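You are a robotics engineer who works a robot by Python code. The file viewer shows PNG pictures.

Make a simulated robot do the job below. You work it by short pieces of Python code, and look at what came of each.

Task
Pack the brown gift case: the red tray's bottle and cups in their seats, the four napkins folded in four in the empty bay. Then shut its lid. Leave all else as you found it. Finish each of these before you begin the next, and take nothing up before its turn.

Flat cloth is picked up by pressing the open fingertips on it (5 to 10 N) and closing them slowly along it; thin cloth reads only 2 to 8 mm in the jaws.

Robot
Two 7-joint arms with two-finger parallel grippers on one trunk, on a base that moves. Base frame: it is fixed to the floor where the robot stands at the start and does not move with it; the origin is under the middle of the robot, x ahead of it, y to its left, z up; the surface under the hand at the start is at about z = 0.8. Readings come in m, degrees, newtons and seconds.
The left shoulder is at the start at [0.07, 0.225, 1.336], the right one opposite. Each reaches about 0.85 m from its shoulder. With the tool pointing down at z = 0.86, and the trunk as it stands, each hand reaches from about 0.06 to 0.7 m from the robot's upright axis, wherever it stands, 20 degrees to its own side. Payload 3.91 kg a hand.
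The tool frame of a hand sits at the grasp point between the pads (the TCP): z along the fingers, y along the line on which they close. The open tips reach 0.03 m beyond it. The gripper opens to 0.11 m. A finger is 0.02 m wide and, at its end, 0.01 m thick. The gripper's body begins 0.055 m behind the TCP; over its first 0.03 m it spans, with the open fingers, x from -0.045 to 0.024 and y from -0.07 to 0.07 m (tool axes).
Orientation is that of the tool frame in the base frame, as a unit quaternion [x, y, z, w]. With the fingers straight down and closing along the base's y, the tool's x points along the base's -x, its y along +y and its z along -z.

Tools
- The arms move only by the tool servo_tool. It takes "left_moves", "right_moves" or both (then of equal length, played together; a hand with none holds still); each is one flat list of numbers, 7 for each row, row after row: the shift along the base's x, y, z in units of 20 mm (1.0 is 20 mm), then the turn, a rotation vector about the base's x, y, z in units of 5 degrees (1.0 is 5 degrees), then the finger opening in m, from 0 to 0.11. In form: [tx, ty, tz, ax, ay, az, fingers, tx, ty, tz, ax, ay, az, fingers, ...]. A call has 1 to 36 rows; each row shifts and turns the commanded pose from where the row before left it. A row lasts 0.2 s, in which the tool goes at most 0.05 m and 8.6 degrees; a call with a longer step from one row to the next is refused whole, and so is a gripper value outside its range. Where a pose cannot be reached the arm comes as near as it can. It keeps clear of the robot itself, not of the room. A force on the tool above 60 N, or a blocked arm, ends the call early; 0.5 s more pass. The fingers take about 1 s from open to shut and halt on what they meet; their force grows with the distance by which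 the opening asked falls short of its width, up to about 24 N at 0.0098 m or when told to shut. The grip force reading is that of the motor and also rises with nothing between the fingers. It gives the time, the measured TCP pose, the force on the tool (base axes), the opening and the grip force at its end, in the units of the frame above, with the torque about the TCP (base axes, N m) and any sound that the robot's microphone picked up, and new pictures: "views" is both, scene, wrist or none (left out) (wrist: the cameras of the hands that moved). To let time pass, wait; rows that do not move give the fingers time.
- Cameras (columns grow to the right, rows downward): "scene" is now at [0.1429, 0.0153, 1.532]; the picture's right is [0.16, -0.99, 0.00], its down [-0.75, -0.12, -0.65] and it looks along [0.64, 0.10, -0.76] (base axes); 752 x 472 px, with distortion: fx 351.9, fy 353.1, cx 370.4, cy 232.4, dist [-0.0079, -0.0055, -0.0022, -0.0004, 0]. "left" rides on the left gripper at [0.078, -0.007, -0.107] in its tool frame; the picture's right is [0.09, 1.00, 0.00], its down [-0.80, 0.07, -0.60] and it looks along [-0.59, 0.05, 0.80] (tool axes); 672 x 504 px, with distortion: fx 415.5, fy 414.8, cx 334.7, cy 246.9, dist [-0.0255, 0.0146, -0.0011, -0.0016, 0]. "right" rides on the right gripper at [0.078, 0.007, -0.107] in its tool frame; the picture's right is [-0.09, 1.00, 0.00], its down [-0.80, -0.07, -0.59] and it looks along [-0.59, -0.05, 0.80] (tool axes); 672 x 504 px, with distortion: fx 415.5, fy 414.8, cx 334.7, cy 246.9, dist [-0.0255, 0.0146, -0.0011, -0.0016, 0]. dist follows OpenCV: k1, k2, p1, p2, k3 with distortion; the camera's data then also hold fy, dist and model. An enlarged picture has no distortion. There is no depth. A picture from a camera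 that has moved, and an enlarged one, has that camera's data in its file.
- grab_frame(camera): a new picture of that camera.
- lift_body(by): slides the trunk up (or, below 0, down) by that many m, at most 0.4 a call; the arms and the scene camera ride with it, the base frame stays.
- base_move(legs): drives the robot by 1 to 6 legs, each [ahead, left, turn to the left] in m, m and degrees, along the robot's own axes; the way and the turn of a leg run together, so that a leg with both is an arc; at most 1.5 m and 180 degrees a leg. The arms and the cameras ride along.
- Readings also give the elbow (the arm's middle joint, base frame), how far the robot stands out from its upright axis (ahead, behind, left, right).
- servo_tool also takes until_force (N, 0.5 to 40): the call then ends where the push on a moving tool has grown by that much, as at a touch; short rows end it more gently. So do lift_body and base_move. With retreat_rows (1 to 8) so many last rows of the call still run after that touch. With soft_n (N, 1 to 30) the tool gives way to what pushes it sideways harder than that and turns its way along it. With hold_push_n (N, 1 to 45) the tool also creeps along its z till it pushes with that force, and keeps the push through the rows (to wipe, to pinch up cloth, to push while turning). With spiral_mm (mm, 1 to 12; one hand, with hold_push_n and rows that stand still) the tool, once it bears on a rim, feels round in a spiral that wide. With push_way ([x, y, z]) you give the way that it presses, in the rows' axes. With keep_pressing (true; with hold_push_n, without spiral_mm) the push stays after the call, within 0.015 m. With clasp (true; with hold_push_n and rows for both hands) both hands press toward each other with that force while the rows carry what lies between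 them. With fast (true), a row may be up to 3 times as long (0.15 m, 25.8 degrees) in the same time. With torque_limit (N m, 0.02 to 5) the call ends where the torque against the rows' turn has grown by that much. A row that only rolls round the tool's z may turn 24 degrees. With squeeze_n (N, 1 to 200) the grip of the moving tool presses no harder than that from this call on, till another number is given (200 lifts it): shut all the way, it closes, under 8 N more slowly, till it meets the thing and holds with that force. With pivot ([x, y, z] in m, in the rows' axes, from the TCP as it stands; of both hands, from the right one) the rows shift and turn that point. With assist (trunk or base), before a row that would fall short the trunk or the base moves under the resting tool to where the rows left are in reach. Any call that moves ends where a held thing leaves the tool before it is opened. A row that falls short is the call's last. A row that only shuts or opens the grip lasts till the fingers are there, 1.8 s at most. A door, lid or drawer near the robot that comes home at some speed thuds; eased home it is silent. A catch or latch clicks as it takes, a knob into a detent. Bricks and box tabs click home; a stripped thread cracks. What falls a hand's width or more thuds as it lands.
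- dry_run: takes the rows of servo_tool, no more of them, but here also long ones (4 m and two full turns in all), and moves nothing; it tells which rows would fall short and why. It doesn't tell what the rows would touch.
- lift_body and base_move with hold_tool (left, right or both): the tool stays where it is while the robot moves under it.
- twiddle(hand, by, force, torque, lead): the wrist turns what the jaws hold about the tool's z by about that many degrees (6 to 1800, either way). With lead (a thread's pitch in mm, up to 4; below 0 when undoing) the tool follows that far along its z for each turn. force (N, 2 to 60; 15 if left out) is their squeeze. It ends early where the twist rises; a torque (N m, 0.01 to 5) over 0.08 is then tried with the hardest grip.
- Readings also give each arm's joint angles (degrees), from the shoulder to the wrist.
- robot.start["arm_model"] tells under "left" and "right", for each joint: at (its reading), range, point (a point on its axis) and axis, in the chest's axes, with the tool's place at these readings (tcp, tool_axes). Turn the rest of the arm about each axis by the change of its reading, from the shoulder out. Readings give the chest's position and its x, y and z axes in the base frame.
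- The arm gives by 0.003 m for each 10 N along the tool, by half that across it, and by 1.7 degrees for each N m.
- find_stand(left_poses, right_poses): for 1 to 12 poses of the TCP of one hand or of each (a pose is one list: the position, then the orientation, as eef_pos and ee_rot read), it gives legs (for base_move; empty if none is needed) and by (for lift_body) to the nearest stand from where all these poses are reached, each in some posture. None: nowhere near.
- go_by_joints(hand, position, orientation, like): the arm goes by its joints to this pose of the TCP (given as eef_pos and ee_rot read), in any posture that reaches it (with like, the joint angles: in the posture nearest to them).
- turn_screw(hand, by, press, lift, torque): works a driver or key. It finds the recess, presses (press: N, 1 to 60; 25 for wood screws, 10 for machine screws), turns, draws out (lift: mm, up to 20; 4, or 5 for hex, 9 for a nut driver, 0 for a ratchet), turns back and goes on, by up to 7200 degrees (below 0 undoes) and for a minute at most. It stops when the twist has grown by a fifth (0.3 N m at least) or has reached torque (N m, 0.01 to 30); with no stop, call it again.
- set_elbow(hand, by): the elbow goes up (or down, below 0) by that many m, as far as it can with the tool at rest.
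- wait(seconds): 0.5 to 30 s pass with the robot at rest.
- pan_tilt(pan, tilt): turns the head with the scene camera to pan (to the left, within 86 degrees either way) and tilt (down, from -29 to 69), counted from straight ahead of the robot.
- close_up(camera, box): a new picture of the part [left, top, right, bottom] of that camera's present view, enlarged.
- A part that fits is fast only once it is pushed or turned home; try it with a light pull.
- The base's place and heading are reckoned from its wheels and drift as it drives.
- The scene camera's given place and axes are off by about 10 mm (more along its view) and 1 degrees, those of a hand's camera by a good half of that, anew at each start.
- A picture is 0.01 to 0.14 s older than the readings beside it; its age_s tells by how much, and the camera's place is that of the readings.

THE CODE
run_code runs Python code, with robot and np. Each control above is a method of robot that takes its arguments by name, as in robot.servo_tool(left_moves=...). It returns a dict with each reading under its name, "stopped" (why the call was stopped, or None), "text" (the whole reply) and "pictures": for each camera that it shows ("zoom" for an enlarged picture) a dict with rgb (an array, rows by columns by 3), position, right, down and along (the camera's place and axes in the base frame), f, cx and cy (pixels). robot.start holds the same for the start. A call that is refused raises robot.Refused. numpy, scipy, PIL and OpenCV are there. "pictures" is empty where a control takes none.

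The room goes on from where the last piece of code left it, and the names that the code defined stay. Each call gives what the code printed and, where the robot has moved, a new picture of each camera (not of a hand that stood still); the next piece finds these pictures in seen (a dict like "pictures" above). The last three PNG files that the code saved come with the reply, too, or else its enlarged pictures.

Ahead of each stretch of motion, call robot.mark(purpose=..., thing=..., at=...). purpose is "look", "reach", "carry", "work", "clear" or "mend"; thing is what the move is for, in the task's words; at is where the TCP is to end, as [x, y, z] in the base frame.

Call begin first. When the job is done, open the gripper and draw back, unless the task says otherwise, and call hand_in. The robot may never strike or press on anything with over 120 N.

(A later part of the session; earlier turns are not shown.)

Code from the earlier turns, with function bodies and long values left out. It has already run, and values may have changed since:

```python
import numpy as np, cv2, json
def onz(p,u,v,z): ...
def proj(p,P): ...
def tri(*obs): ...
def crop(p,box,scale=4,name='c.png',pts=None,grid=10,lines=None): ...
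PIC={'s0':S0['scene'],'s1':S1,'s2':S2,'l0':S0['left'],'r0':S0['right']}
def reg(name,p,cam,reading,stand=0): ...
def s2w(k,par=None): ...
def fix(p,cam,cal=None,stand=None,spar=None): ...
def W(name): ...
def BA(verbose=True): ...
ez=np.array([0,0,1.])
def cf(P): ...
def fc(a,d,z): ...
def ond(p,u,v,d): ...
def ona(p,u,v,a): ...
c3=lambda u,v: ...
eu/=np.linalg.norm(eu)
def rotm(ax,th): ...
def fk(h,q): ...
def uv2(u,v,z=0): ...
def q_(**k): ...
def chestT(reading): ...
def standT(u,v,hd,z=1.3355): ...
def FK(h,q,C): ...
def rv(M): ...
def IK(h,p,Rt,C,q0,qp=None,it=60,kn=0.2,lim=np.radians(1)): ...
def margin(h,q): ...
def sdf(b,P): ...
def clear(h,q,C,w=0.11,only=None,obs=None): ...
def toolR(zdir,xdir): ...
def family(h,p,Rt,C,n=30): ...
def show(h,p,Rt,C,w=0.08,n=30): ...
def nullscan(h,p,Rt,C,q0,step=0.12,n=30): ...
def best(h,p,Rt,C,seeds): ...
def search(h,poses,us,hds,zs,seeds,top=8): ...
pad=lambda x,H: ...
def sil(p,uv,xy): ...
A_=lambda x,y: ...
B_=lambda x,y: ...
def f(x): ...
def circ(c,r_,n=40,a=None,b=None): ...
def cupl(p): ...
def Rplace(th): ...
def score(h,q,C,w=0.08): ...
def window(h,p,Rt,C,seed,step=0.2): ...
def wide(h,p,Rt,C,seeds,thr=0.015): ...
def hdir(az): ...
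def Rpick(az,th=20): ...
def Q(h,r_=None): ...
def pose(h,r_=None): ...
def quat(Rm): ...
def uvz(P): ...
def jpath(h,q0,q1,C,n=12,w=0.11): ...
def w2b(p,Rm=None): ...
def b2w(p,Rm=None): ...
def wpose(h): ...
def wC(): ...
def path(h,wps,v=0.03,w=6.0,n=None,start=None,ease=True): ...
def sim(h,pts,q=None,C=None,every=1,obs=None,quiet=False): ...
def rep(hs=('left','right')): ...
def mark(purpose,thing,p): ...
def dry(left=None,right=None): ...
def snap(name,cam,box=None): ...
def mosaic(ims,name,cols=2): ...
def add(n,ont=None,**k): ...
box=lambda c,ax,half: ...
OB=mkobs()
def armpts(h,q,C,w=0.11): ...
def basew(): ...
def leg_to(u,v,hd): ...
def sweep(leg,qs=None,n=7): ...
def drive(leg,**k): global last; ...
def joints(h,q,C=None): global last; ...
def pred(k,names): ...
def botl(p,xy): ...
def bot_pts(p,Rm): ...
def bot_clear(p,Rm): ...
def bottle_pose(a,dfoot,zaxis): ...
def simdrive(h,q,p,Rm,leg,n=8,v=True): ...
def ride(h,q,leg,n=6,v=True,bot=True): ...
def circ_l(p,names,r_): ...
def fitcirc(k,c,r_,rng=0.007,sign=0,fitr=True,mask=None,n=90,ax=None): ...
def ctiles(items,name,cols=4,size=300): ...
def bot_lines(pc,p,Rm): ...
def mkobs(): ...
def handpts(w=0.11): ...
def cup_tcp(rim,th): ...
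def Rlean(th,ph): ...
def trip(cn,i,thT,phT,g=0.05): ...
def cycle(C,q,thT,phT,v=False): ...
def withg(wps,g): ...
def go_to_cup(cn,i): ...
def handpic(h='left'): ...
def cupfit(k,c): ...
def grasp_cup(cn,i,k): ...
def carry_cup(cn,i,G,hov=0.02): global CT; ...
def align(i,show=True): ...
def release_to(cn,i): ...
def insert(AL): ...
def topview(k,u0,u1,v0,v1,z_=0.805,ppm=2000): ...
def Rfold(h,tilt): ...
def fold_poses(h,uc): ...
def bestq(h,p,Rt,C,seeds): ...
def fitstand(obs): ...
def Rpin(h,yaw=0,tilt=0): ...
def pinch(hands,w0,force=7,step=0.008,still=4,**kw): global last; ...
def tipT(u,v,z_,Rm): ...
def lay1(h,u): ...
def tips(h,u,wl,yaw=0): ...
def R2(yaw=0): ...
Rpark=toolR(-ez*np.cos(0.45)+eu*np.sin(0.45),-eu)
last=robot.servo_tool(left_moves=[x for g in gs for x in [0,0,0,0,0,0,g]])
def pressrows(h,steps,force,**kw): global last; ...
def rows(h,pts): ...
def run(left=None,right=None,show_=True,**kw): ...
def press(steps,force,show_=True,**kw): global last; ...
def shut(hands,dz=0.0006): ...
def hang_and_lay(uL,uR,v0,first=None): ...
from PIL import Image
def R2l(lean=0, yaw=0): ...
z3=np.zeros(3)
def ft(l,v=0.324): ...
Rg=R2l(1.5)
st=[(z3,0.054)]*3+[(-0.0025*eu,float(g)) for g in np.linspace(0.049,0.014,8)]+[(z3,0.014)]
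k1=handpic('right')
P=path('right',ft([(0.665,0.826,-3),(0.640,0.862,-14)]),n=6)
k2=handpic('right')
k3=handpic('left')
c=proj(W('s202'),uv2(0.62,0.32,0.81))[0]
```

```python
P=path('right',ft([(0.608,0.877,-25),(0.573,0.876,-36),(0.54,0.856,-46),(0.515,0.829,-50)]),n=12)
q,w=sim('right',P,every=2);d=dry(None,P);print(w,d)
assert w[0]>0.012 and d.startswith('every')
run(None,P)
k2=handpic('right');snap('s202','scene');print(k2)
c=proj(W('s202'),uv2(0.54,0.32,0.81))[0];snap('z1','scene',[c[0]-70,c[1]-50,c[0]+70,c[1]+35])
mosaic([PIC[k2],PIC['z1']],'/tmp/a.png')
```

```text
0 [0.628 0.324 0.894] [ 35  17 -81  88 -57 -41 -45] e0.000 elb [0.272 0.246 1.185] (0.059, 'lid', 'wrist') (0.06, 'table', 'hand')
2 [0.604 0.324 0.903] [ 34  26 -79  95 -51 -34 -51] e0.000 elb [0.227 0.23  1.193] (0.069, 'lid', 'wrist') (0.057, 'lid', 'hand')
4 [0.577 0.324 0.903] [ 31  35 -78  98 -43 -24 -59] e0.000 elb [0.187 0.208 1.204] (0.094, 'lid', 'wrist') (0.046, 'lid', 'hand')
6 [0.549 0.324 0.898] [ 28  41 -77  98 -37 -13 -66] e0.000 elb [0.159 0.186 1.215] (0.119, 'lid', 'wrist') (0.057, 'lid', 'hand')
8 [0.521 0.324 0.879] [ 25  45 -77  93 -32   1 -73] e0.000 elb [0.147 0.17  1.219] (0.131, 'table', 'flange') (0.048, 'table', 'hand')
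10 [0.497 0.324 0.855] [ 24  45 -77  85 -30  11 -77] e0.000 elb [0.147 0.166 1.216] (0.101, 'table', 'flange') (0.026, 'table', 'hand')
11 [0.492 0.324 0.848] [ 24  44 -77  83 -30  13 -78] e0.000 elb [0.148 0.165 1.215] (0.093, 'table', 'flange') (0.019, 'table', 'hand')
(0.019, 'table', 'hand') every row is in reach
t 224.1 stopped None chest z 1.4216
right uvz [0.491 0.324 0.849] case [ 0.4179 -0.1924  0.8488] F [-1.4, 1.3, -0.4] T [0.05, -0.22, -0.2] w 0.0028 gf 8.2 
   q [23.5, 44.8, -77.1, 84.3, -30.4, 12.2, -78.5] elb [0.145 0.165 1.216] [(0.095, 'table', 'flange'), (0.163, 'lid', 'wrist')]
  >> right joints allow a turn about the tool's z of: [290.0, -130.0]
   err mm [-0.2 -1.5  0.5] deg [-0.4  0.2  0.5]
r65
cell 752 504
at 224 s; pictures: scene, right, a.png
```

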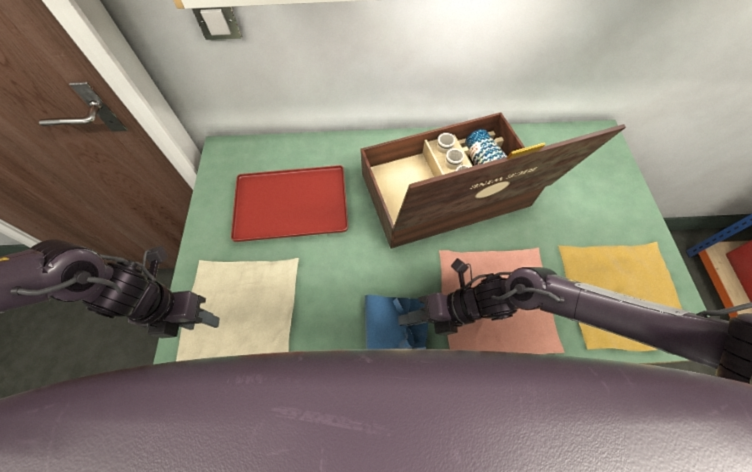

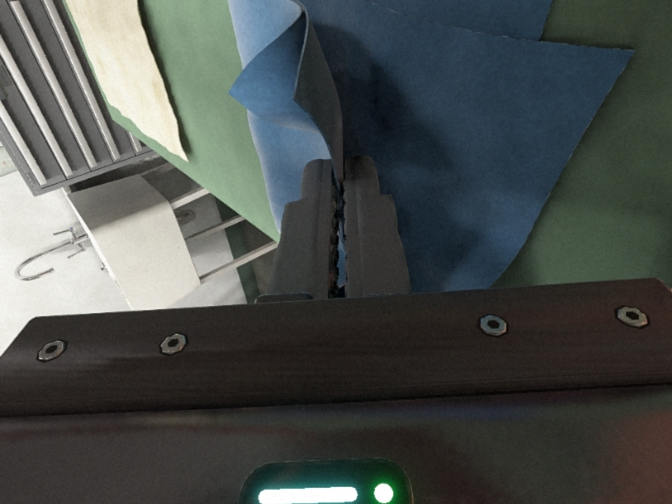

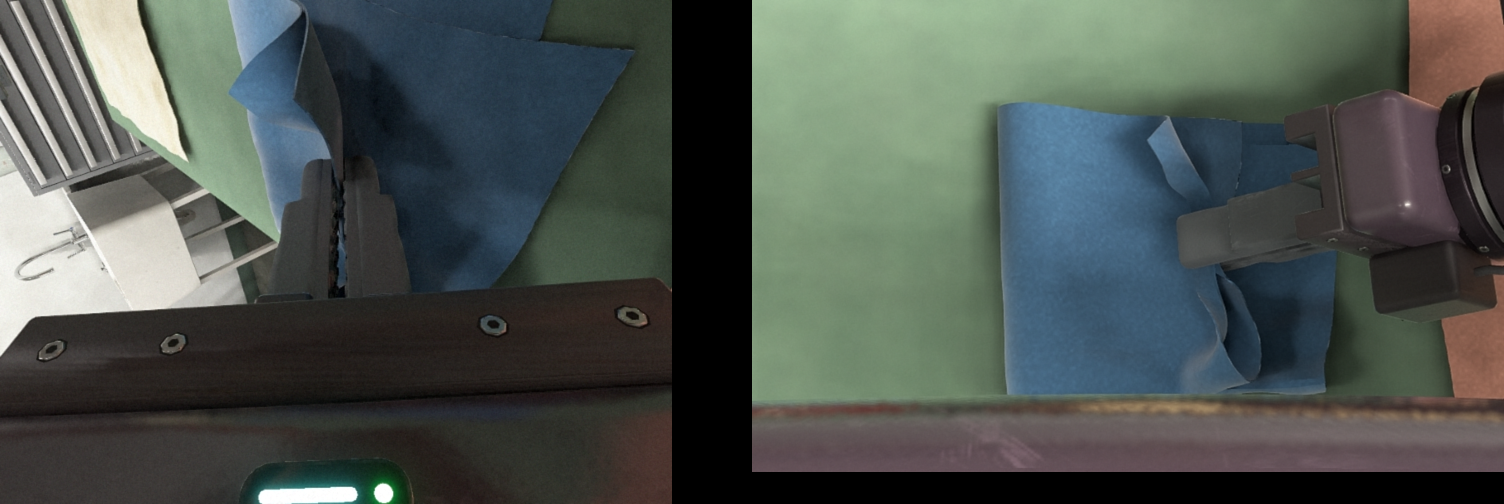

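```python
mosaic([topview('z1',0.40,0.66,0.24,0.42,z_=0.812,ppm=4000)],'/tmp/a.png',cols=1)
```

```text
cell 1040 720
at 224 s; pictures: a.png
```

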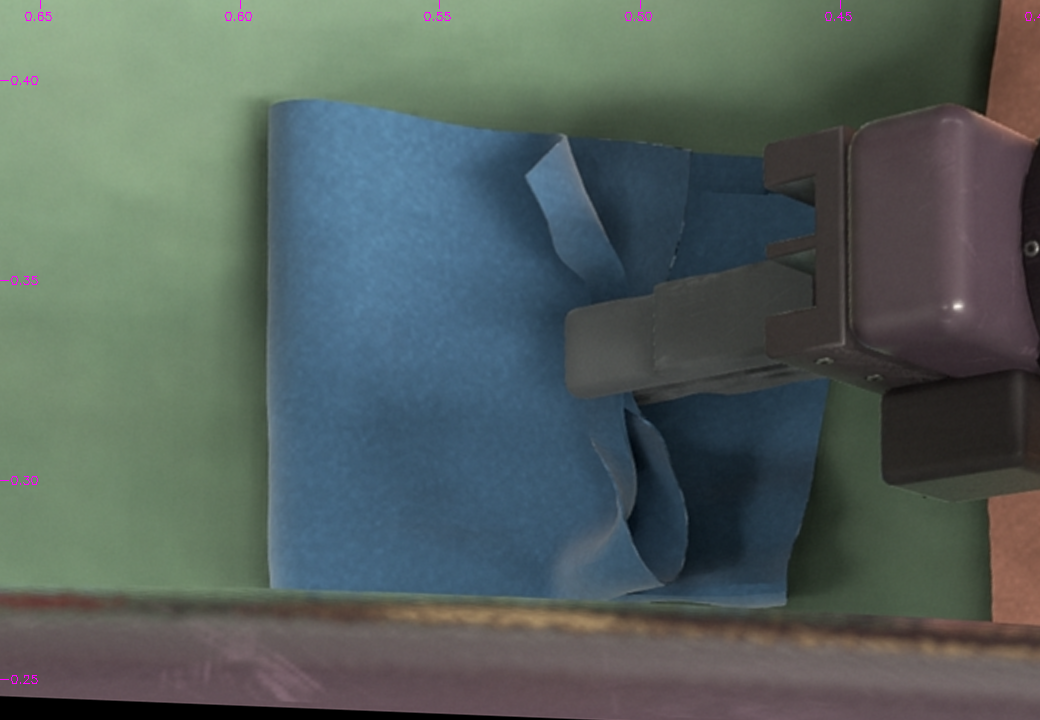

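```python
Rm=R2l(-50)
P=path('right',ft([(0.499,0.827,-50)]),n=3)
P+=[(P[-1][0]+0.001*ez,Rm,0.022)]*2
P2=path('right',[(tipT(0.475,0.324,0.830,Rm),Rm,0.024),(tipT(0.445,0.324,0.838,Rm),Rm,0.024),(uv2(0.34,0.315,0.90),R2l(-30,20),0.03),(uv2(0.25,0.30,0.95),Rpark,0.04)],start=P[-1],v=0.025)
P+=P2;print(len(P),uvz(Rpark.T))
q,w=sim('right',P,every=4);d=dry(None,P);print(w,d)
```

```text
32 [[-0.9   -0.    -0.435]
 [ 0.    -1.    -0.   ]
 [ 0.435  0.    -0.9  ]]
0 [0.486 0.324 0.848] [ 24  45 -77  83 -31  13 -79] e0.000 elb [0.146 0.165 1.216] (0.093, 'table', 'flange') (0.019, 'table', 'hand')
4 [0.476 0.324 0.847] [ 24  46 -77  83 -31  15 -79] e0.000 elb [0.142 0.162 1.219] (0.092, 'table', 'flange') (0.01, 'table', 'hand')
8 [0.402 0.323 0.865] [ 27  55 -78  86 -36  18 -82] e0.000 elb [0.109 0.157 1.256] (0.117, 'table', 'flange') (0.026, 'table', 'hand')
12 [0.339 0.315 0.901] [ 38  62 -81  96 -52   5 -89] e0.000 elb [0.087 0.166 1.299] (0.129, 'lid', 'wrist') (0.06, 'table', 'hand')
16 [0.307 0.31  0.918] [ 35  69 -77  99 -51   8 -68] e0.000 elb [0.071 0.142 1.32 ] (0.154, 'lid', 'wrist') (0.077, 'table', 'hand')
20 [0.281 0.306 0.933] [ 32  75 -74 101 -49  10 -46] e0.000 elb [0.061 0.122 1.341] (0.175, 'lid', 'wrist') (0.092, 'table', 'hand')
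24 [0.262 0.302 0.943] [ 29  79 -72 104 -46  10 -23] e0.000 elb [0.054 0.107 1.359] (0.19, 'lid', 'wrist') (0.104, 'table', 'hand')
28 [0.252 0.3   0.949] [ 28  82 -71 106 -44   8   0] e0.000 elb [0.051 0.099 1.371] (0.198, 'lid', 'wrist') (0.113, 'table', 'hand')
31 [0.25 0.3  0.95] [ 27  82 -71 107 -43   7  14] e0.000 elb [0.051 0.097 1.373] (0.2, 'lid', 'wrist') (0.116, 'table', 'hand')
(0.01, 'table', 'hand') every row is in reach
at 224 s; pictures: scene
```

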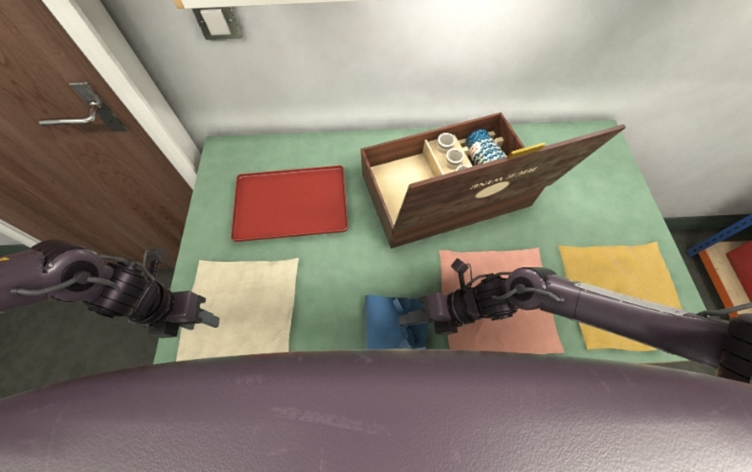

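```python
P=path('right',ft([(0.499,0.827,-50)]),n=3)
P+=[(P[-1][0]+0.001*ez,Rm,0.022)]*2
P+=path('right',[(tipT(0.475,0.324,0.830,Rm),Rm,0.024),(tipT(0.445,0.324,0.838,Rm),Rm,0.024),(uv2(0.38,0.32,0.885),R2l(-45,-8),0.026)],start=P[-1],v=0.02)
mark('clear','blue napkin',P[-1][0])
run(None,P)
k2=handpic('right');snap('s202','scene');print(k2)
c=proj(W('s202'),uv2(0.53,0.32,0.81))[0];snap('z1','scene',[c[0]-70,c[1]-50,c[0]+70,c[1]+35])
mosaic([topview('z1',0.40,0.66,0.24,0.42,z_=0.812,ppm=4000)],'/tmp/a.png',cols=1)
```

```text
t 227.3 stopped None chest z 1.4216
right uvz [0.38  0.32  0.885] case [ 0.313  -0.2264  0.8848] F [-0.5, 2.0, -1.1] T [0.01, -0.22, -0.25] w 0.0255 gf 0.1 
   q [18.8, 63.5, -72.2, 95.8, -26.4, 13.8, -72.7] elb [0.084 0.122 1.281] [(0.139, 'table', 'flange'), (0.198, 'lid', 'flange')]
  >> right joints allow a turn about the tool's z of: [280.0, -110.0]
   err mm [ 0.1  0.3 -0.2] deg [ 0.3 -0.1 -0.4]
r66
cell 1040 720
at 227 s; pictures: scene, right, a.png
```

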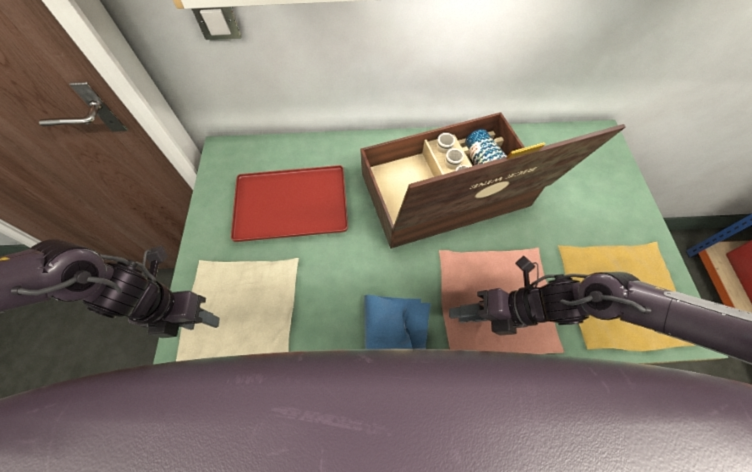

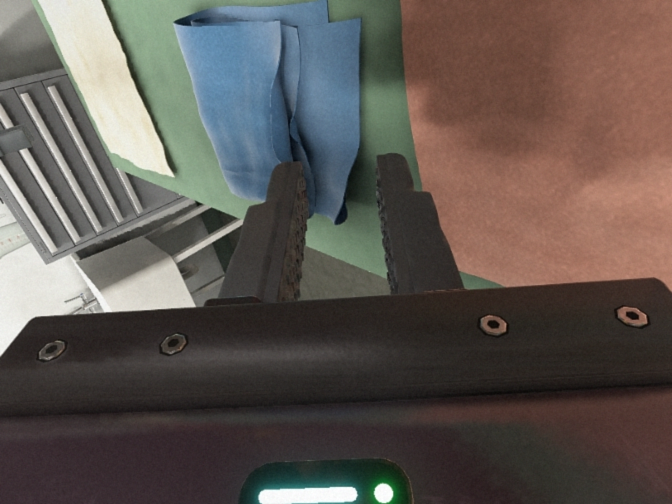

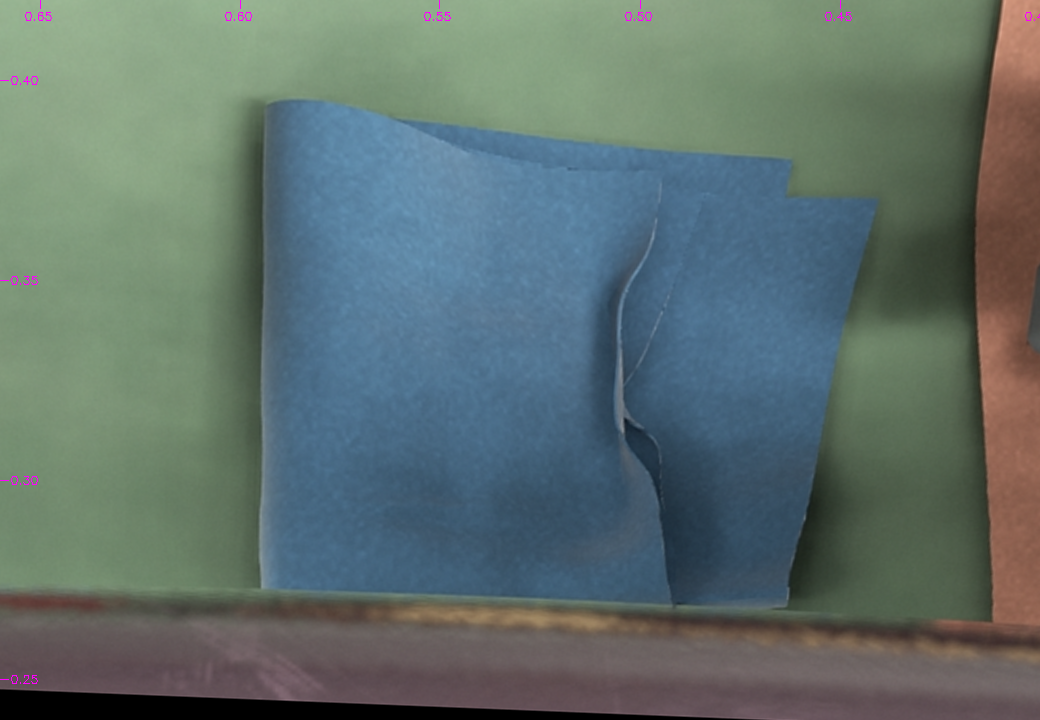

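```python
snap('z2','right',[150,0,400,240])
c=proj(W('s202'),uv2(0.505,0.32,0.815))[0];snap('z3','scene',[c[0]-32,c[1]-28,c[0]+32,c[1]+28])
mosaic([PIC['z2'],PIC['z3']],'/tmp/a.png')
```

```text
cell 752 506
at 227 s; pictures: a.png
```

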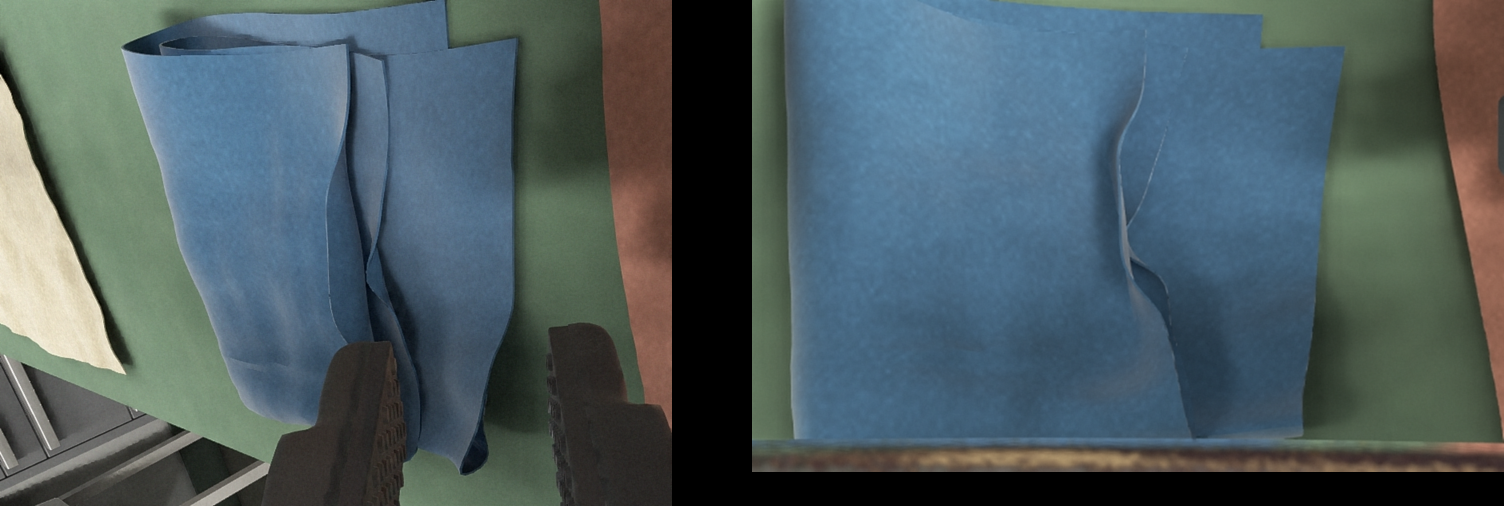

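```python
A,B=W('z2'),W('z3')
for n,a,b in [('c4 far',(347,45),(393,30)),('c3 far',(383,58),(436,55)),('c2 far',(517,38),(591,48)),('c1 far',(446,0),(511,15)),('hem4',(328,205),(368,160)),('hem4b',(330,310),(376,280)),('kink3',(368,262),(376,235)),('l3b',(385,290),(414,285))]:
    X,r_=tri((A,*a),(B,*b));print(n,uvz(X),r_)
print(uvz(onz(A,466,470,0.807)),uvz(onz(A,122,47,0.812)),uvz(onz(A,160,47,0.810)),uvz(onz(A,250,412,0.815)))
```

```text
c4 far [0.494 0.377 0.809] [0.0009, 0.0009]
c3 far [0.483 0.372 0.806] [0.0004, 0.0004]
c2 far [0.439 0.372 0.804] [0.0004, 0.0004]
c1 far [0.46  0.382 0.803] [0.0008, 0.0008]
hem4 [0.505 0.34  0.819] [0.0002, 0.0002]
hem4b [0.507 0.309 0.825] [0.0029, 0.0029]
kink3 [0.504 0.322 0.812] [0.0002, 0.0002]
l3b [0.496 0.311 0.812] [0.0035, 0.0035]
[0.486 0.254 0.807] [0.614 0.39  0.812] [0.591 0.387 0.81 ] [0.609 0.255 0.815]
at 227 s; pictures: none, as the robot has not moved
```

```python
Rg=R2l(-3);v_=0.313
P=path('right',[(tipT(0.47,v_,0.845,R2l(-20)),R2l(-20),0.04),(tipT(0.503,v_,0.828,Rg),Rg,0.04),(tipT(0.503,v_,0.8068,Rg),Rg,0.04)],v=0.025)
mark('mend','blue napkin',P[-1][0])
q,w=sim('right',P,every=4);d=dry(None,P);print(w,d)
run(None,P)
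k2=handpic('right');print(k2)
```

```text
0 [0.387 0.319 0.884] [ 20  62 -72  96 -28  10 -72] e0.000 elb [0.087 0.125 1.277] (0.141, 'table', 'flange') (0.045, 'table', 'hand')
4 [0.446 0.314 0.876] [ 27  51 -76 102 -41 -19 -66] e0.000 elb [0.121 0.164 1.243] (0.144, 'lid', 'wrist') (0.034, 'table', 'hand')
8 [0.501 0.313 0.86 ] [ 32  30 -80  93 -60 -45 -49] e0.000 elb [0.208 0.218 1.195] (0.085, 'lid', 'wrist') (0.024, 'table', 'hand')
10 [0.501 0.313 0.837] [ 32  28 -82  88 -56 -45 -52] e0.000 elb [0.217 0.218 1.19 ] (0.091, 'lid', 'wrist') (0.001, 'table', 'hand')
(0.001, 'table', 'hand') every row is in reach
t 230.0 stopped None chest z 1.4216
right uvz [0.501 0.314 0.836] case [ 0.4311 -0.1997  0.8365] F [0.0, 0.8, 1.0] T [-0.2, -0.1, 0.05] w 0.0403 gf 0.0 
   q [31.2, 28.5, -81.5, 88.8, -56.3, -45.6, -52.4] elb [0.215 0.218 1.19 ] [(0.093, 'lid', 'wrist'), (0.132, 'table', 'flange')]
  >> right joints allow a turn about the tool's z of: [330.0, -160.0]
   err mm [ 0.6 -0.5 -0.3] deg [0.2 0.2 0.2]
r67
at 230 s; pictures: scene, right
```

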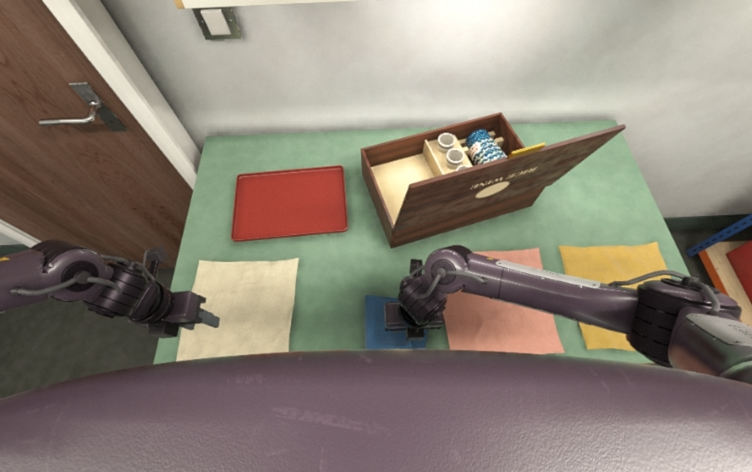

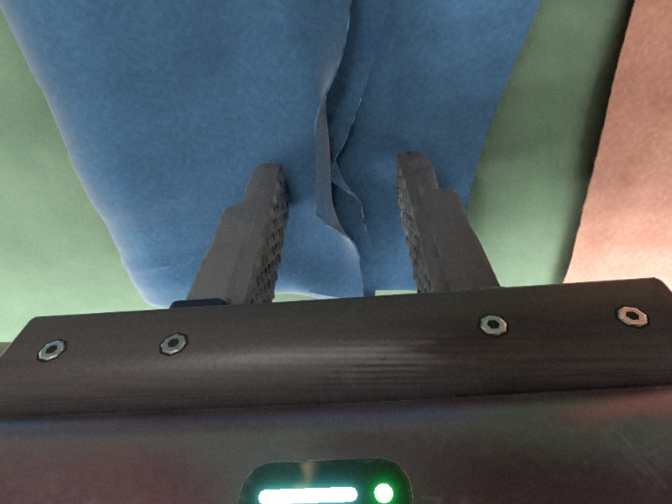

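```python
p0,R0_=wpose('right')
P=[(p0+du*eu-0.0008*ez,R0_,g) for du,g in [(0.003,0.033),(0.006,0.026),(0.009,0.020),(0.012,0.014)]]
P+=[(P[-1][0],R0_,0.014),(P[-1][0],R0_,0.0)]
run(None,P)
k2=handpic('right');print(k2)
crop(PIC[k2],(200,0,480,300),3,'/tmp/a.png');
```

```text
t 232.0 stopped None chest z 1.4216
right uvz [0.514 0.313 0.836] case [ 0.4436 -0.1972  0.8359] F [-0.3, 0.6, -0.4] T [-0.15, 0.0, -0.03] w 0.0021 gf 24.4 
   q [31.2, 26.2, -81.6, 87.5, -57.0, -46.7, -51.5] elb [0.226 0.22  1.186] [(0.09, 'lid', 'wrist'), (0.132, 'table', 'flange')]
  >> left_mean force: [-0.91, -1.6, -1.18]
  >> right_mean force: [-0.3, 0.22, -0.43]
  >> right joints allow a turn about the tool's z of: [320.0, -160.0]
   err mm [-0.6  1.1  0.2] deg [-0.3  0.1 -0. ]
r68
at 232 s; pictures: scene, right, a.png
```

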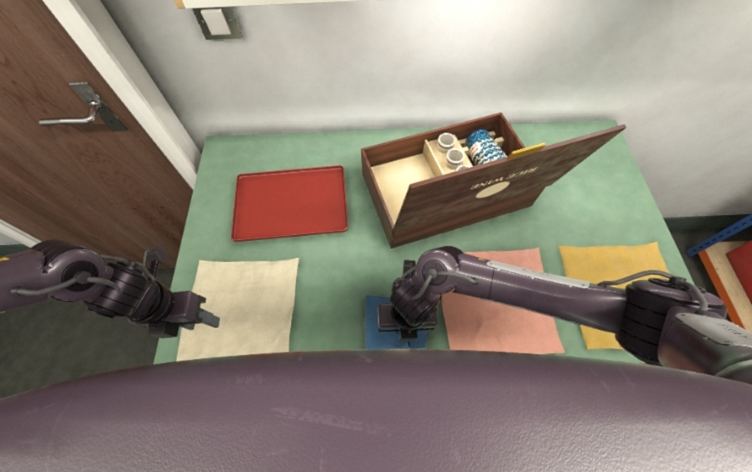

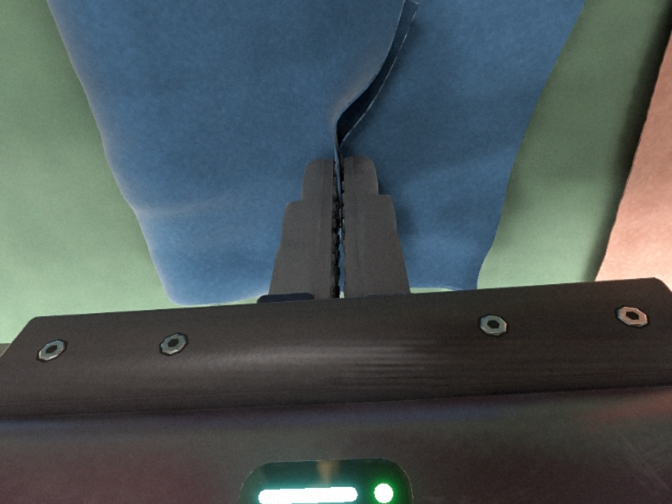

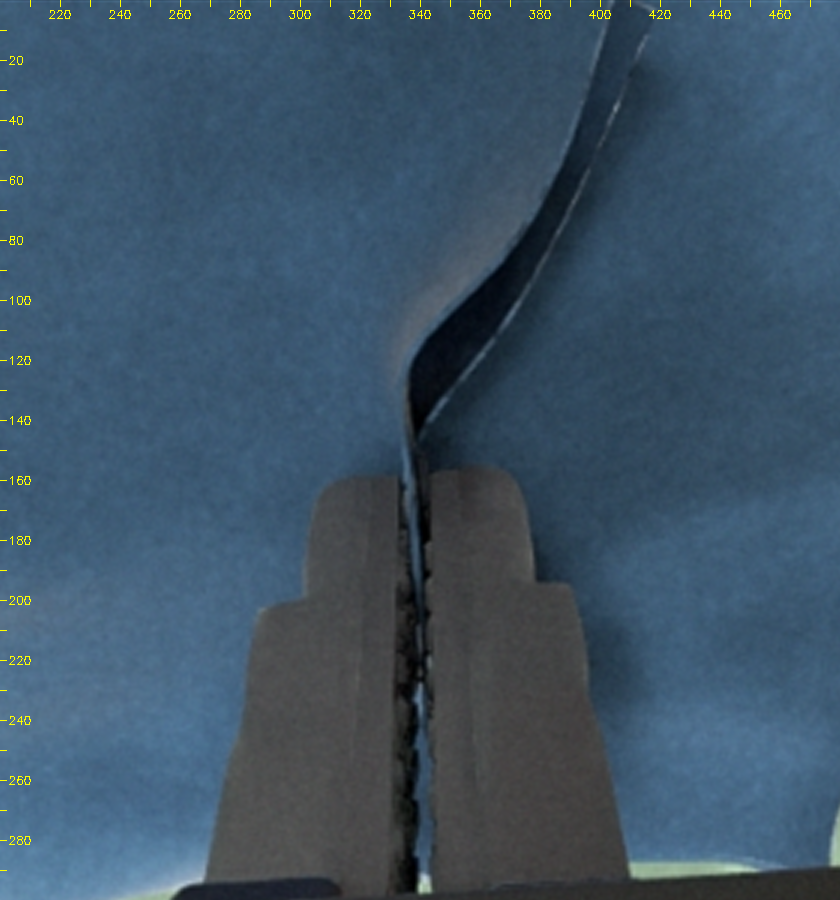

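```python
P=path('right',ft([(0.510,0.818,-15),(0.495,0.825,-32),(0.478,0.824,-48)],v=0.315),n=10)
q,w=sim('right',P,quiet=True);d=dry(None,P);print(w,d)
assert w[0]>0.002 and d.startswith('every')
run(None,P)
k2=handpic('right');snap('s202','scene');print(k2)
c=proj(W('s202'),uv2(0.53,0.32,0.81))[0];snap('z1','scene',[c[0]-70,c[1]-50,c[0]+70,c[1]+35])
mosaic([topview('z1',0.40,0.66,0.24,0.42,z_=0.812,ppm=4000)],'/tmp/a.png',cols=1)
```

```text
(0.004, 'table', 'hand') every row is in reach
t 234.5 stopped None chest z 1.4216
right uvz [0.455 0.316 0.844] case [ 0.3857 -0.2103  0.8437] F [-1.6, 1.5, 0.4] T [0.1, -0.24, -0.25] w 0.0021 gf 23.9 
   q [22.1, 49.0, -76.7, 85.0, -29.8, 13.8, -80.1] elb [0.13  0.153 1.228] [(0.093, 'table', 'flange'), (0.181, 'lid', 'flange')]
  >> right joints allow a turn about the tool's z of: [290.0, -130.0]
   err mm [ 0.3 -1.3 -0.4] deg [ 0.1 -0.3 -0.1]
r69
cell 1040 720
at 234 s; pictures: scene, right, a.png
```

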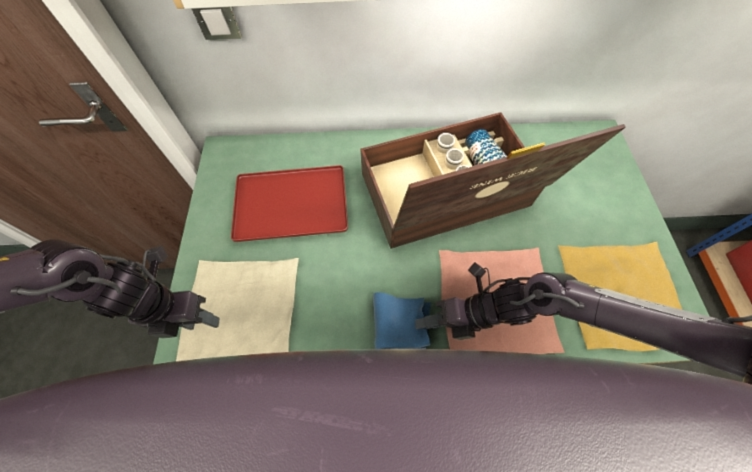

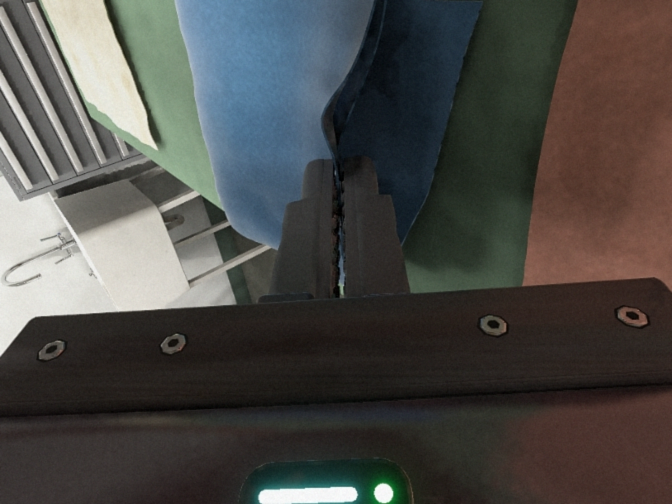

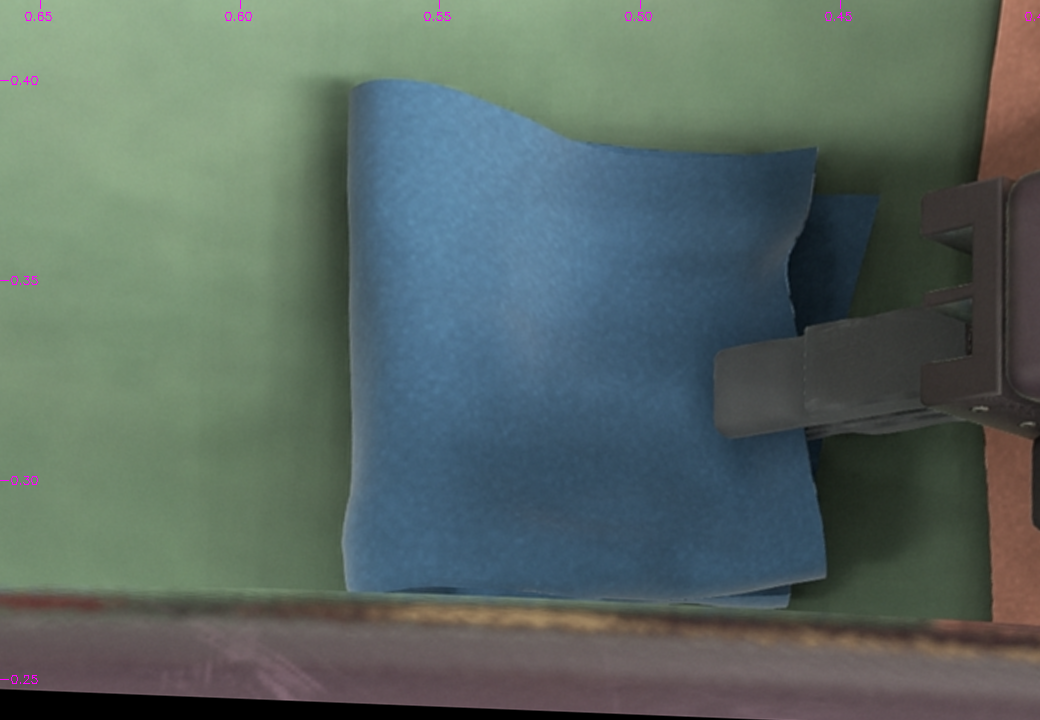

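```python
def tipC(a,d,z_,Rm): return fc(a,d,z_)-0.03*Rm[:,2]
def laypts(d,th=0,zf=0.0,yaw=0):
    out=[]
    for a,z_,ph in [(0.275,0.955,45),(0.292,0.925,45),(0.32,0.893,42),(0.348,0.868,35)]:
        Rm=rotm([0,0,1],np.radians(yaw))@Rlean(th,ph);out.append((tipC(a,d,z_+zf,Rm),Rm,0.0))
    return out
q0=np.radians([60,37,-114,102,-52,-32,-28])
for st_,zc in [((0.575,0.02,-2),1.42),((0.575,0.02,-2),1.34),((0.575,0.02,-2),1.26),((0.55,0.08,-6),1.42),((0.51,0.14,-21),1.42),((0.40,0.02,0),1.42),((0.40,0.04,-5),1.36)]:
    C=standT(*st_,zc)
    for d in (0.07,0.177):
        for th in (0,10):
            q=q0;res=[]
            for p,Rm,g in laypts(d,th):
                q,e=IK('left',p,Rm,C,q,it=80);res.append((round(e,3),clear('left',q,C,0.01,'arm')[0][:2],clear('left',q,C,0.01,'hand')[0][:2]))
            print(st_,zc,d,th,'e',[r[0] for r in res],min(r[1] for r in res),min(r[2] for r in res),np.degrees(q).round().astype(int))
```

```text
(0.575, 0.02, -2) 1.42 0.07 0 e [np.float64(0.0), np.float64(0.0), np.float64(0.0), np.float64(0.0)] (0.055, 'lid') (-0.005, 'wl') [ 59   5 -98  39 -32  11 -39]
(0.575, 0.02, -2) 1.42 0.07 10 e [np.float64(0.0), np.float64(0.0), np.float64(0.0), np.float64(0.0)] (0.026, 'lid') (-0.006, 'wl') [ 56  11 -98  53 -23  -5 -36]
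(0.575, 0.02, -2) 1.42 0.177 0 e [np.float64(0.04), np.float64(0.045), np.float64(0.048), np.float64(0.049)] (0.1, 'wl') (0.005, 'wl') [  69   -3 -141   26    0   34    4]
(0.575, 0.02, -2) 1.42 0.177 10 e [np.float64(0.007), np.float64(0.186), np.float64(0.188), np.float64(0.024)] (0.003, 'lid') (-0.013, 'lid') [  67   -4 -144   26    0   23    6]
(0.575, 0.02, -2) 1.34 0.07 0 e [np.float64(0.0), np.float64(0.0), np.float64(0.0), np.float64(0.0)] (0.055, 'lid') (-0.005, 'wl') [ 65  15 -95  59 -38   4 -33]
(0.575, 0.02, -2) 1.34 0.07 10 e [np.float64(0.0), np.float64(0.0), np.float64(0.0), np.float64(0.0)] (0.026, 'lid') (-0.006, 'wl') [ 64  18 -96  69 -31 -11 -30]
(0.575, 0.02, -2) 1.34 0.177 0 e [np.float64(0.0), np.float64(0.0), np.float64(0.0), np.float64(0.0)] (0.066, 'wl') (-0.005, 'wl') [  67  -10 -139    7   -9   48   -1]
(0.575, 0.02, -2) 1.34 0.177 10 e [np.float64(0.0), np.float64(0.0), np.float64(0.0), np.float64(0.0)] (0.064, 'wl') (-0.006, 'wl') [ 67   4 -96  33 -34  10 -39]
(0.575, 0.02, -2) 1.26 0.07 0 e [np.float64(0.0), np.float64(0.0), np.float64(0.0), np.float64(0.0)] (0.055, 'lid') (-0.005, 'wl') [ 72  20 -91  71 -46   2 -26]
(0.575, 0.02, -2) 1.26 0.07 10 e [np.float64(0.0), np.float64(0.0), np.float64(0.0), np.float64(0.0)] (0.026, 'lid') (-0.006, 'wl') [ 71  23 -92  80 -40 -13 -23]
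(0.575, 0.02, -2) 1.26 0.177 0 e [np.float64(0.0), np.float64(0.0), np.float64(0.0), np.float64(0.0)] (0.066, 'wl') (-0.005, 'wl') [ 77   1 -97  27 -49  25 -40]
(0.575, 0.02, -2) 1.26 0.177 10 e [np.float64(0.0), np.float64(0.0), np.float64(0.0), np.float64(0.0)] (0.064, 'wl') (-0.006, 'wl') [ 74  12 -93  50 -41   4 -33]
(0.55, 0.08, -6) 1.42 0.07 0 e [np.float64(0.0), np.float64(0.0), np.float64(0.0), np.float64(0.0)] (0.055, 'lid') (-0.005, 'wl') [ 56  25 -99  69 -26  -1 -34]
(0.55, 0.08, -6) 1.42 0.07 10 e [np.float64(0.0), np.float64(0.0), np.float64(0.0), np.float64(0.0)] (0.026, 'lid') (-0.006, 'wl') [  55   27 -101   76  -17  -15  -33]
(0.55, 0.08, -6) 1.42 0.177 0 e [np.float64(0.0), np.float64(0.0), np.float64(0.0), np.float64(0.0)] (0.066, 'wl') (-0.005, 'wl') [  60   12 -100   35  -31   20  -40]
(0.55, 0.08, -6) 1.42 0.177 10 e [np.float64(0.0), np.float64(0.0), np.float64(0.0), np.float64(0.0)] (0.064, 'wl') (-0.006, 'wl') [ 58  19 -99  51 -23   2 -37]
(0.51, 0.14, -21) 1.42 0.07 0 e [np.float64(0.0), np.float64(0.0), np.float64(0.0), np.float64(0.0)] (0.048, 'shelf') (-0.005, 'wl') [  52   55 -106   96  -10   -9  -30]
(0.51, 0.14, -21) 1.42 0.07 10 e [np.float64(0.0), np.float64(0.0), np.float64(0.0), np.float64(0.0)] (0.026, 'lid') (-0.006, 'wl') [  51   54 -109  100    0  -23  -32]
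(0.51, 0.14, -21) 1.42 0.177 0 e [np.float64(0.0), np.float64(0.0), np.float64(0.0), np.float64(0.0)] (0.033, 'shelf') (-0.005, 'wl') [  57   51 -104   78  -16    6  -30]
(0.51, 0.14, -21) 1.42 0.177 10 e [np.float64(0.0), np.float64(0.0), np.float64(0.0), np.float64(0.0)] (0.039, 'shelf') (-0.006, 'wl') [  55   53 -105   85   -8   -8  -30]
(0.4, 0.02, 0) 1.42 0.07 0 e [np.float64(0.0), np.float64(0.0), np.float64(0.0), np.float64(0.0)] (0.055, 'lid') (-0.005, 'wl') [  61   25 -102   51  -30   20  -44]
(0.4, 0.02, 0) 1.42 0.07 10 e [np.float64(0.0), np.float64(0.0), np.float64(0.0), np.float64(0.0)] (0.026, 'lid') (-0.006, 'wl') [  59   32 -102   64  -20    6  -41]
(0.4, 0.02, 0) 1.42 0.177 0 e [np.float64(0.164), np.float64(0.027), np.float64(0.035), np.float64(0.038)] (-0.003, 'lid') (0.002, 'wl') [  67   11 -136   26    0   44  -10]
(0.4, 0.02, 0) 1.42 0.177 10 e [np.float64(0.0), np.float64(0.0), np.float64(0.0), np.float64(0.0)] (0.064, 'wl') (-0.006, 'wl') [  58    3 -127    7   -7   41  -21]
(0.4, 0.04, -5) 1.36 0.07 0 e [np.float64(0.0), np.float64(0.0), np.float64(0.0), np.float64(0.0)] (0.055, 'lid') (-0.005, 'wl') [  66   44 -101   76  -31   12  -38]
(0.4, 0.04, -5) 1.36 0.07 10 e [np.float64(0.0), np.float64(0.0), np.float64(0.0), np.float64(0.0)] (0.026, 'lid') (-0.006, 'wl') [  64   48 -103   85  -22   -2  -36]
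(0.4, 0.04, -5) 1.36 0.177 0 e [np.float64(0.0), np.float64(0.0), np.float64(0.0), np.float64(0.0)] (0.066, 'wl') (-0.005, 'wl') [  68   26 -104   38  -36   32  -45]
(0.4, 0.04, -5) 1.36 0.177 10 e [np.float64(0.0), np.float64(0.0), np.float64(0.0), np.float64(0.0)] (0.064, 'wl') (-0.006, 'wl') [  66   35 -101   56  -27   15  -40]
at 234 s; pictures: none, as the robot has not moved
```

```python
C=wC();q=np.radians([59,5,-98,39,-32,11,-39])
for a in (0.325,0.335,0.345):
    for z_ in (0.85,0.86,0.87):
        o=[]
        for ph in (15,20,25,30,35,40):
            Rm=Rlean(0,ph);q,e=IK('left',tipC(a,0.075,z_,Rm),Rm,C,q,it=40);o.append(clear('left',q,C,0.024,'hand',{'wl':OB['wl']})[0][0])
        print(a,z_,o)
def both(L,Rr_,every=3):
    qL=Q('left');qR=Q('right');C=wC();n=max(len(L or []),len(Rr_ or []));w=9
    for i in range(n):
        gl=last['left_width'];gr=last['right_width'];e1=e2=0
        if L: a=L[min(i,len(L)-1)];qL,e1=IK('left',a[0],a[1],C,qL,it=15);gl=a[2]
        if Rr_: b=Rr_[min(i,len(Rr_)-1)];qR,e2=IK('right',b[0],b[1],C,qR,it=15);gr=b[2]
        P1,r1,_=armpts('left',qL,C,gl);P2,r2,_=armpts('right',qR,C,gr)
        D=(np.linalg.norm(P1[:,None]-P2[None],axis=2)-np.array(r1)[:,None]-np.array(r2)[None]).min();w=min(w,D)
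        if every and (i%every==0 or i==n-1): print(i,'gap',round(D,3),'e',round(e1,3),round(e2,3),'L',clear('left',qL,C,gl)[0],'R',clear('right',qR,C,gr)[0])
    return w
Rg=R2l(2)
L=path('left',[(uv2(0.66,0.326,0.915),R2l(6),0.042),(tipT(0.566,0.328,0.852,Rg),Rg,0.042)],v=0.035)
both(L+[(tipT(0.562,0.328,0.803,Rg),Rg,0.042),(tipT(0.545,0.328,0.803,Rg),Rg,0.005)],None);print(dry(L))
```

```text
0.325 0.85 [-0.002, -0.01, 0.0, -0.0, -0.006, -0.009]
0.325 0.86 [0.018, 0.013, 0.008, 0.006, 0.002, 0.004]
0.325 0.87 [0.022, 0.02, 0.014, 0.009, 0.004, -0.0]
0.335 0.85 [0.007, 0.004, -0.003, -0.009, -0.007, -0.009]
0.335 0.86 [0.008, 0.007, 0.002, -0.002, -0.006, -0.009]
0.335 0.87 [0.015, 0.012, 0.006, 0.0, -0.006, -0.009]
0.345 0.85 [-0.002, -0.003, -0.008, -0.01, -0.007, -0.01]
0.345 0.86 [0.004, -0.002, -0.008, -0.01, -0.007, -0.01]
0.345 0.87 [0.006, 0.002, -0.002, -0.005, -0.007, -0.01]
0 gap 0.346 e 0.0 0 L (0.091, 'table', 'hand') R (0.015, 'table', 'hand')
3 gap 0.308 e 0.0 0 L (0.09, 'table', 'hand') R (0.015, 'table', 'hand')
6 gap 0.216 e 0.0 0 L (0.084, 'table', 'hand') R (0.015, 'table', 'hand')
9 gap 0.127 e 0.0 0 L (0.073, 'table', 'hand') R (0.015, 'table', 'hand')
12 gap 0.057 e 0.0 0 L (0.047, 'table', 'hand') R (0.015, 'table', 'hand')
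14 gap 0.044 e 0.0 0 L (-0.001, 'table', 'hand') R (0.015, 'table', 'hand')
every row is in reach
at 234 s; pictures: scene
```

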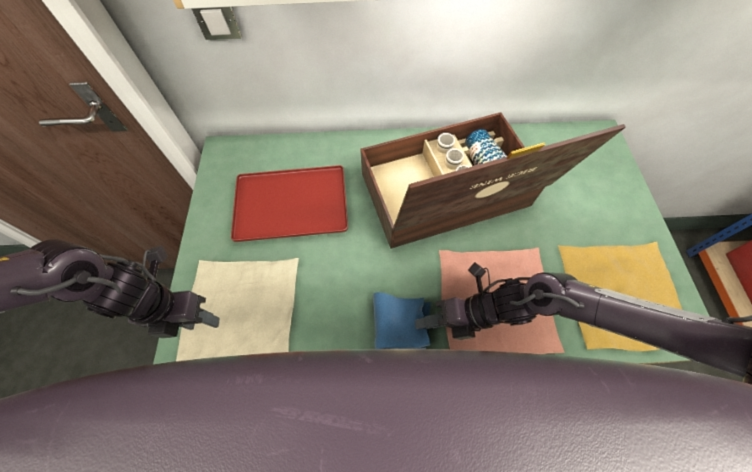

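```python
L=path('left',[(uv2(0.66,0.326,0.915),R2l(6),0.042),(tipT(0.564,0.328,0.842,Rg),Rg,0.042)],v=0.035)
mark('reach','blue napkin',L[-1][0])
run(L,None)
kl=handpic('left');kr=handpic('right');print(kl,kr)
mosaic([topview(kl,0.42,0.66,0.22,0.44,z_=0.815,ppm=3000),PIC[kr]],'/tmp/a.png')
```

```text
t 238.1 stopped None chest z 1.4217
left uvz [0.565 0.328 0.872] case [ 0.4884 -0.1693  0.8724] F [-0.9, -0.1, 0.0] T [0.05, -0.08, -0.11] w 0.0441 gf 0.1 
   q [59.5, 13.2, -112.3, 88.9, -57.1, -28.8, -15.4] elb [0.836 0.35  1.265] [(0.08, 'lid', 'wrist'), (0.168, 'table', 'flange')]
  >> left joints allow a turn about the tool's z of: [180.0, -360.0]
   err mm [-0.6 -0.2  0.4] deg [-0.1 -0.  -0.2]
l70 r71
cell 720 660
at 238 s; pictures: scene, left, a.png
```

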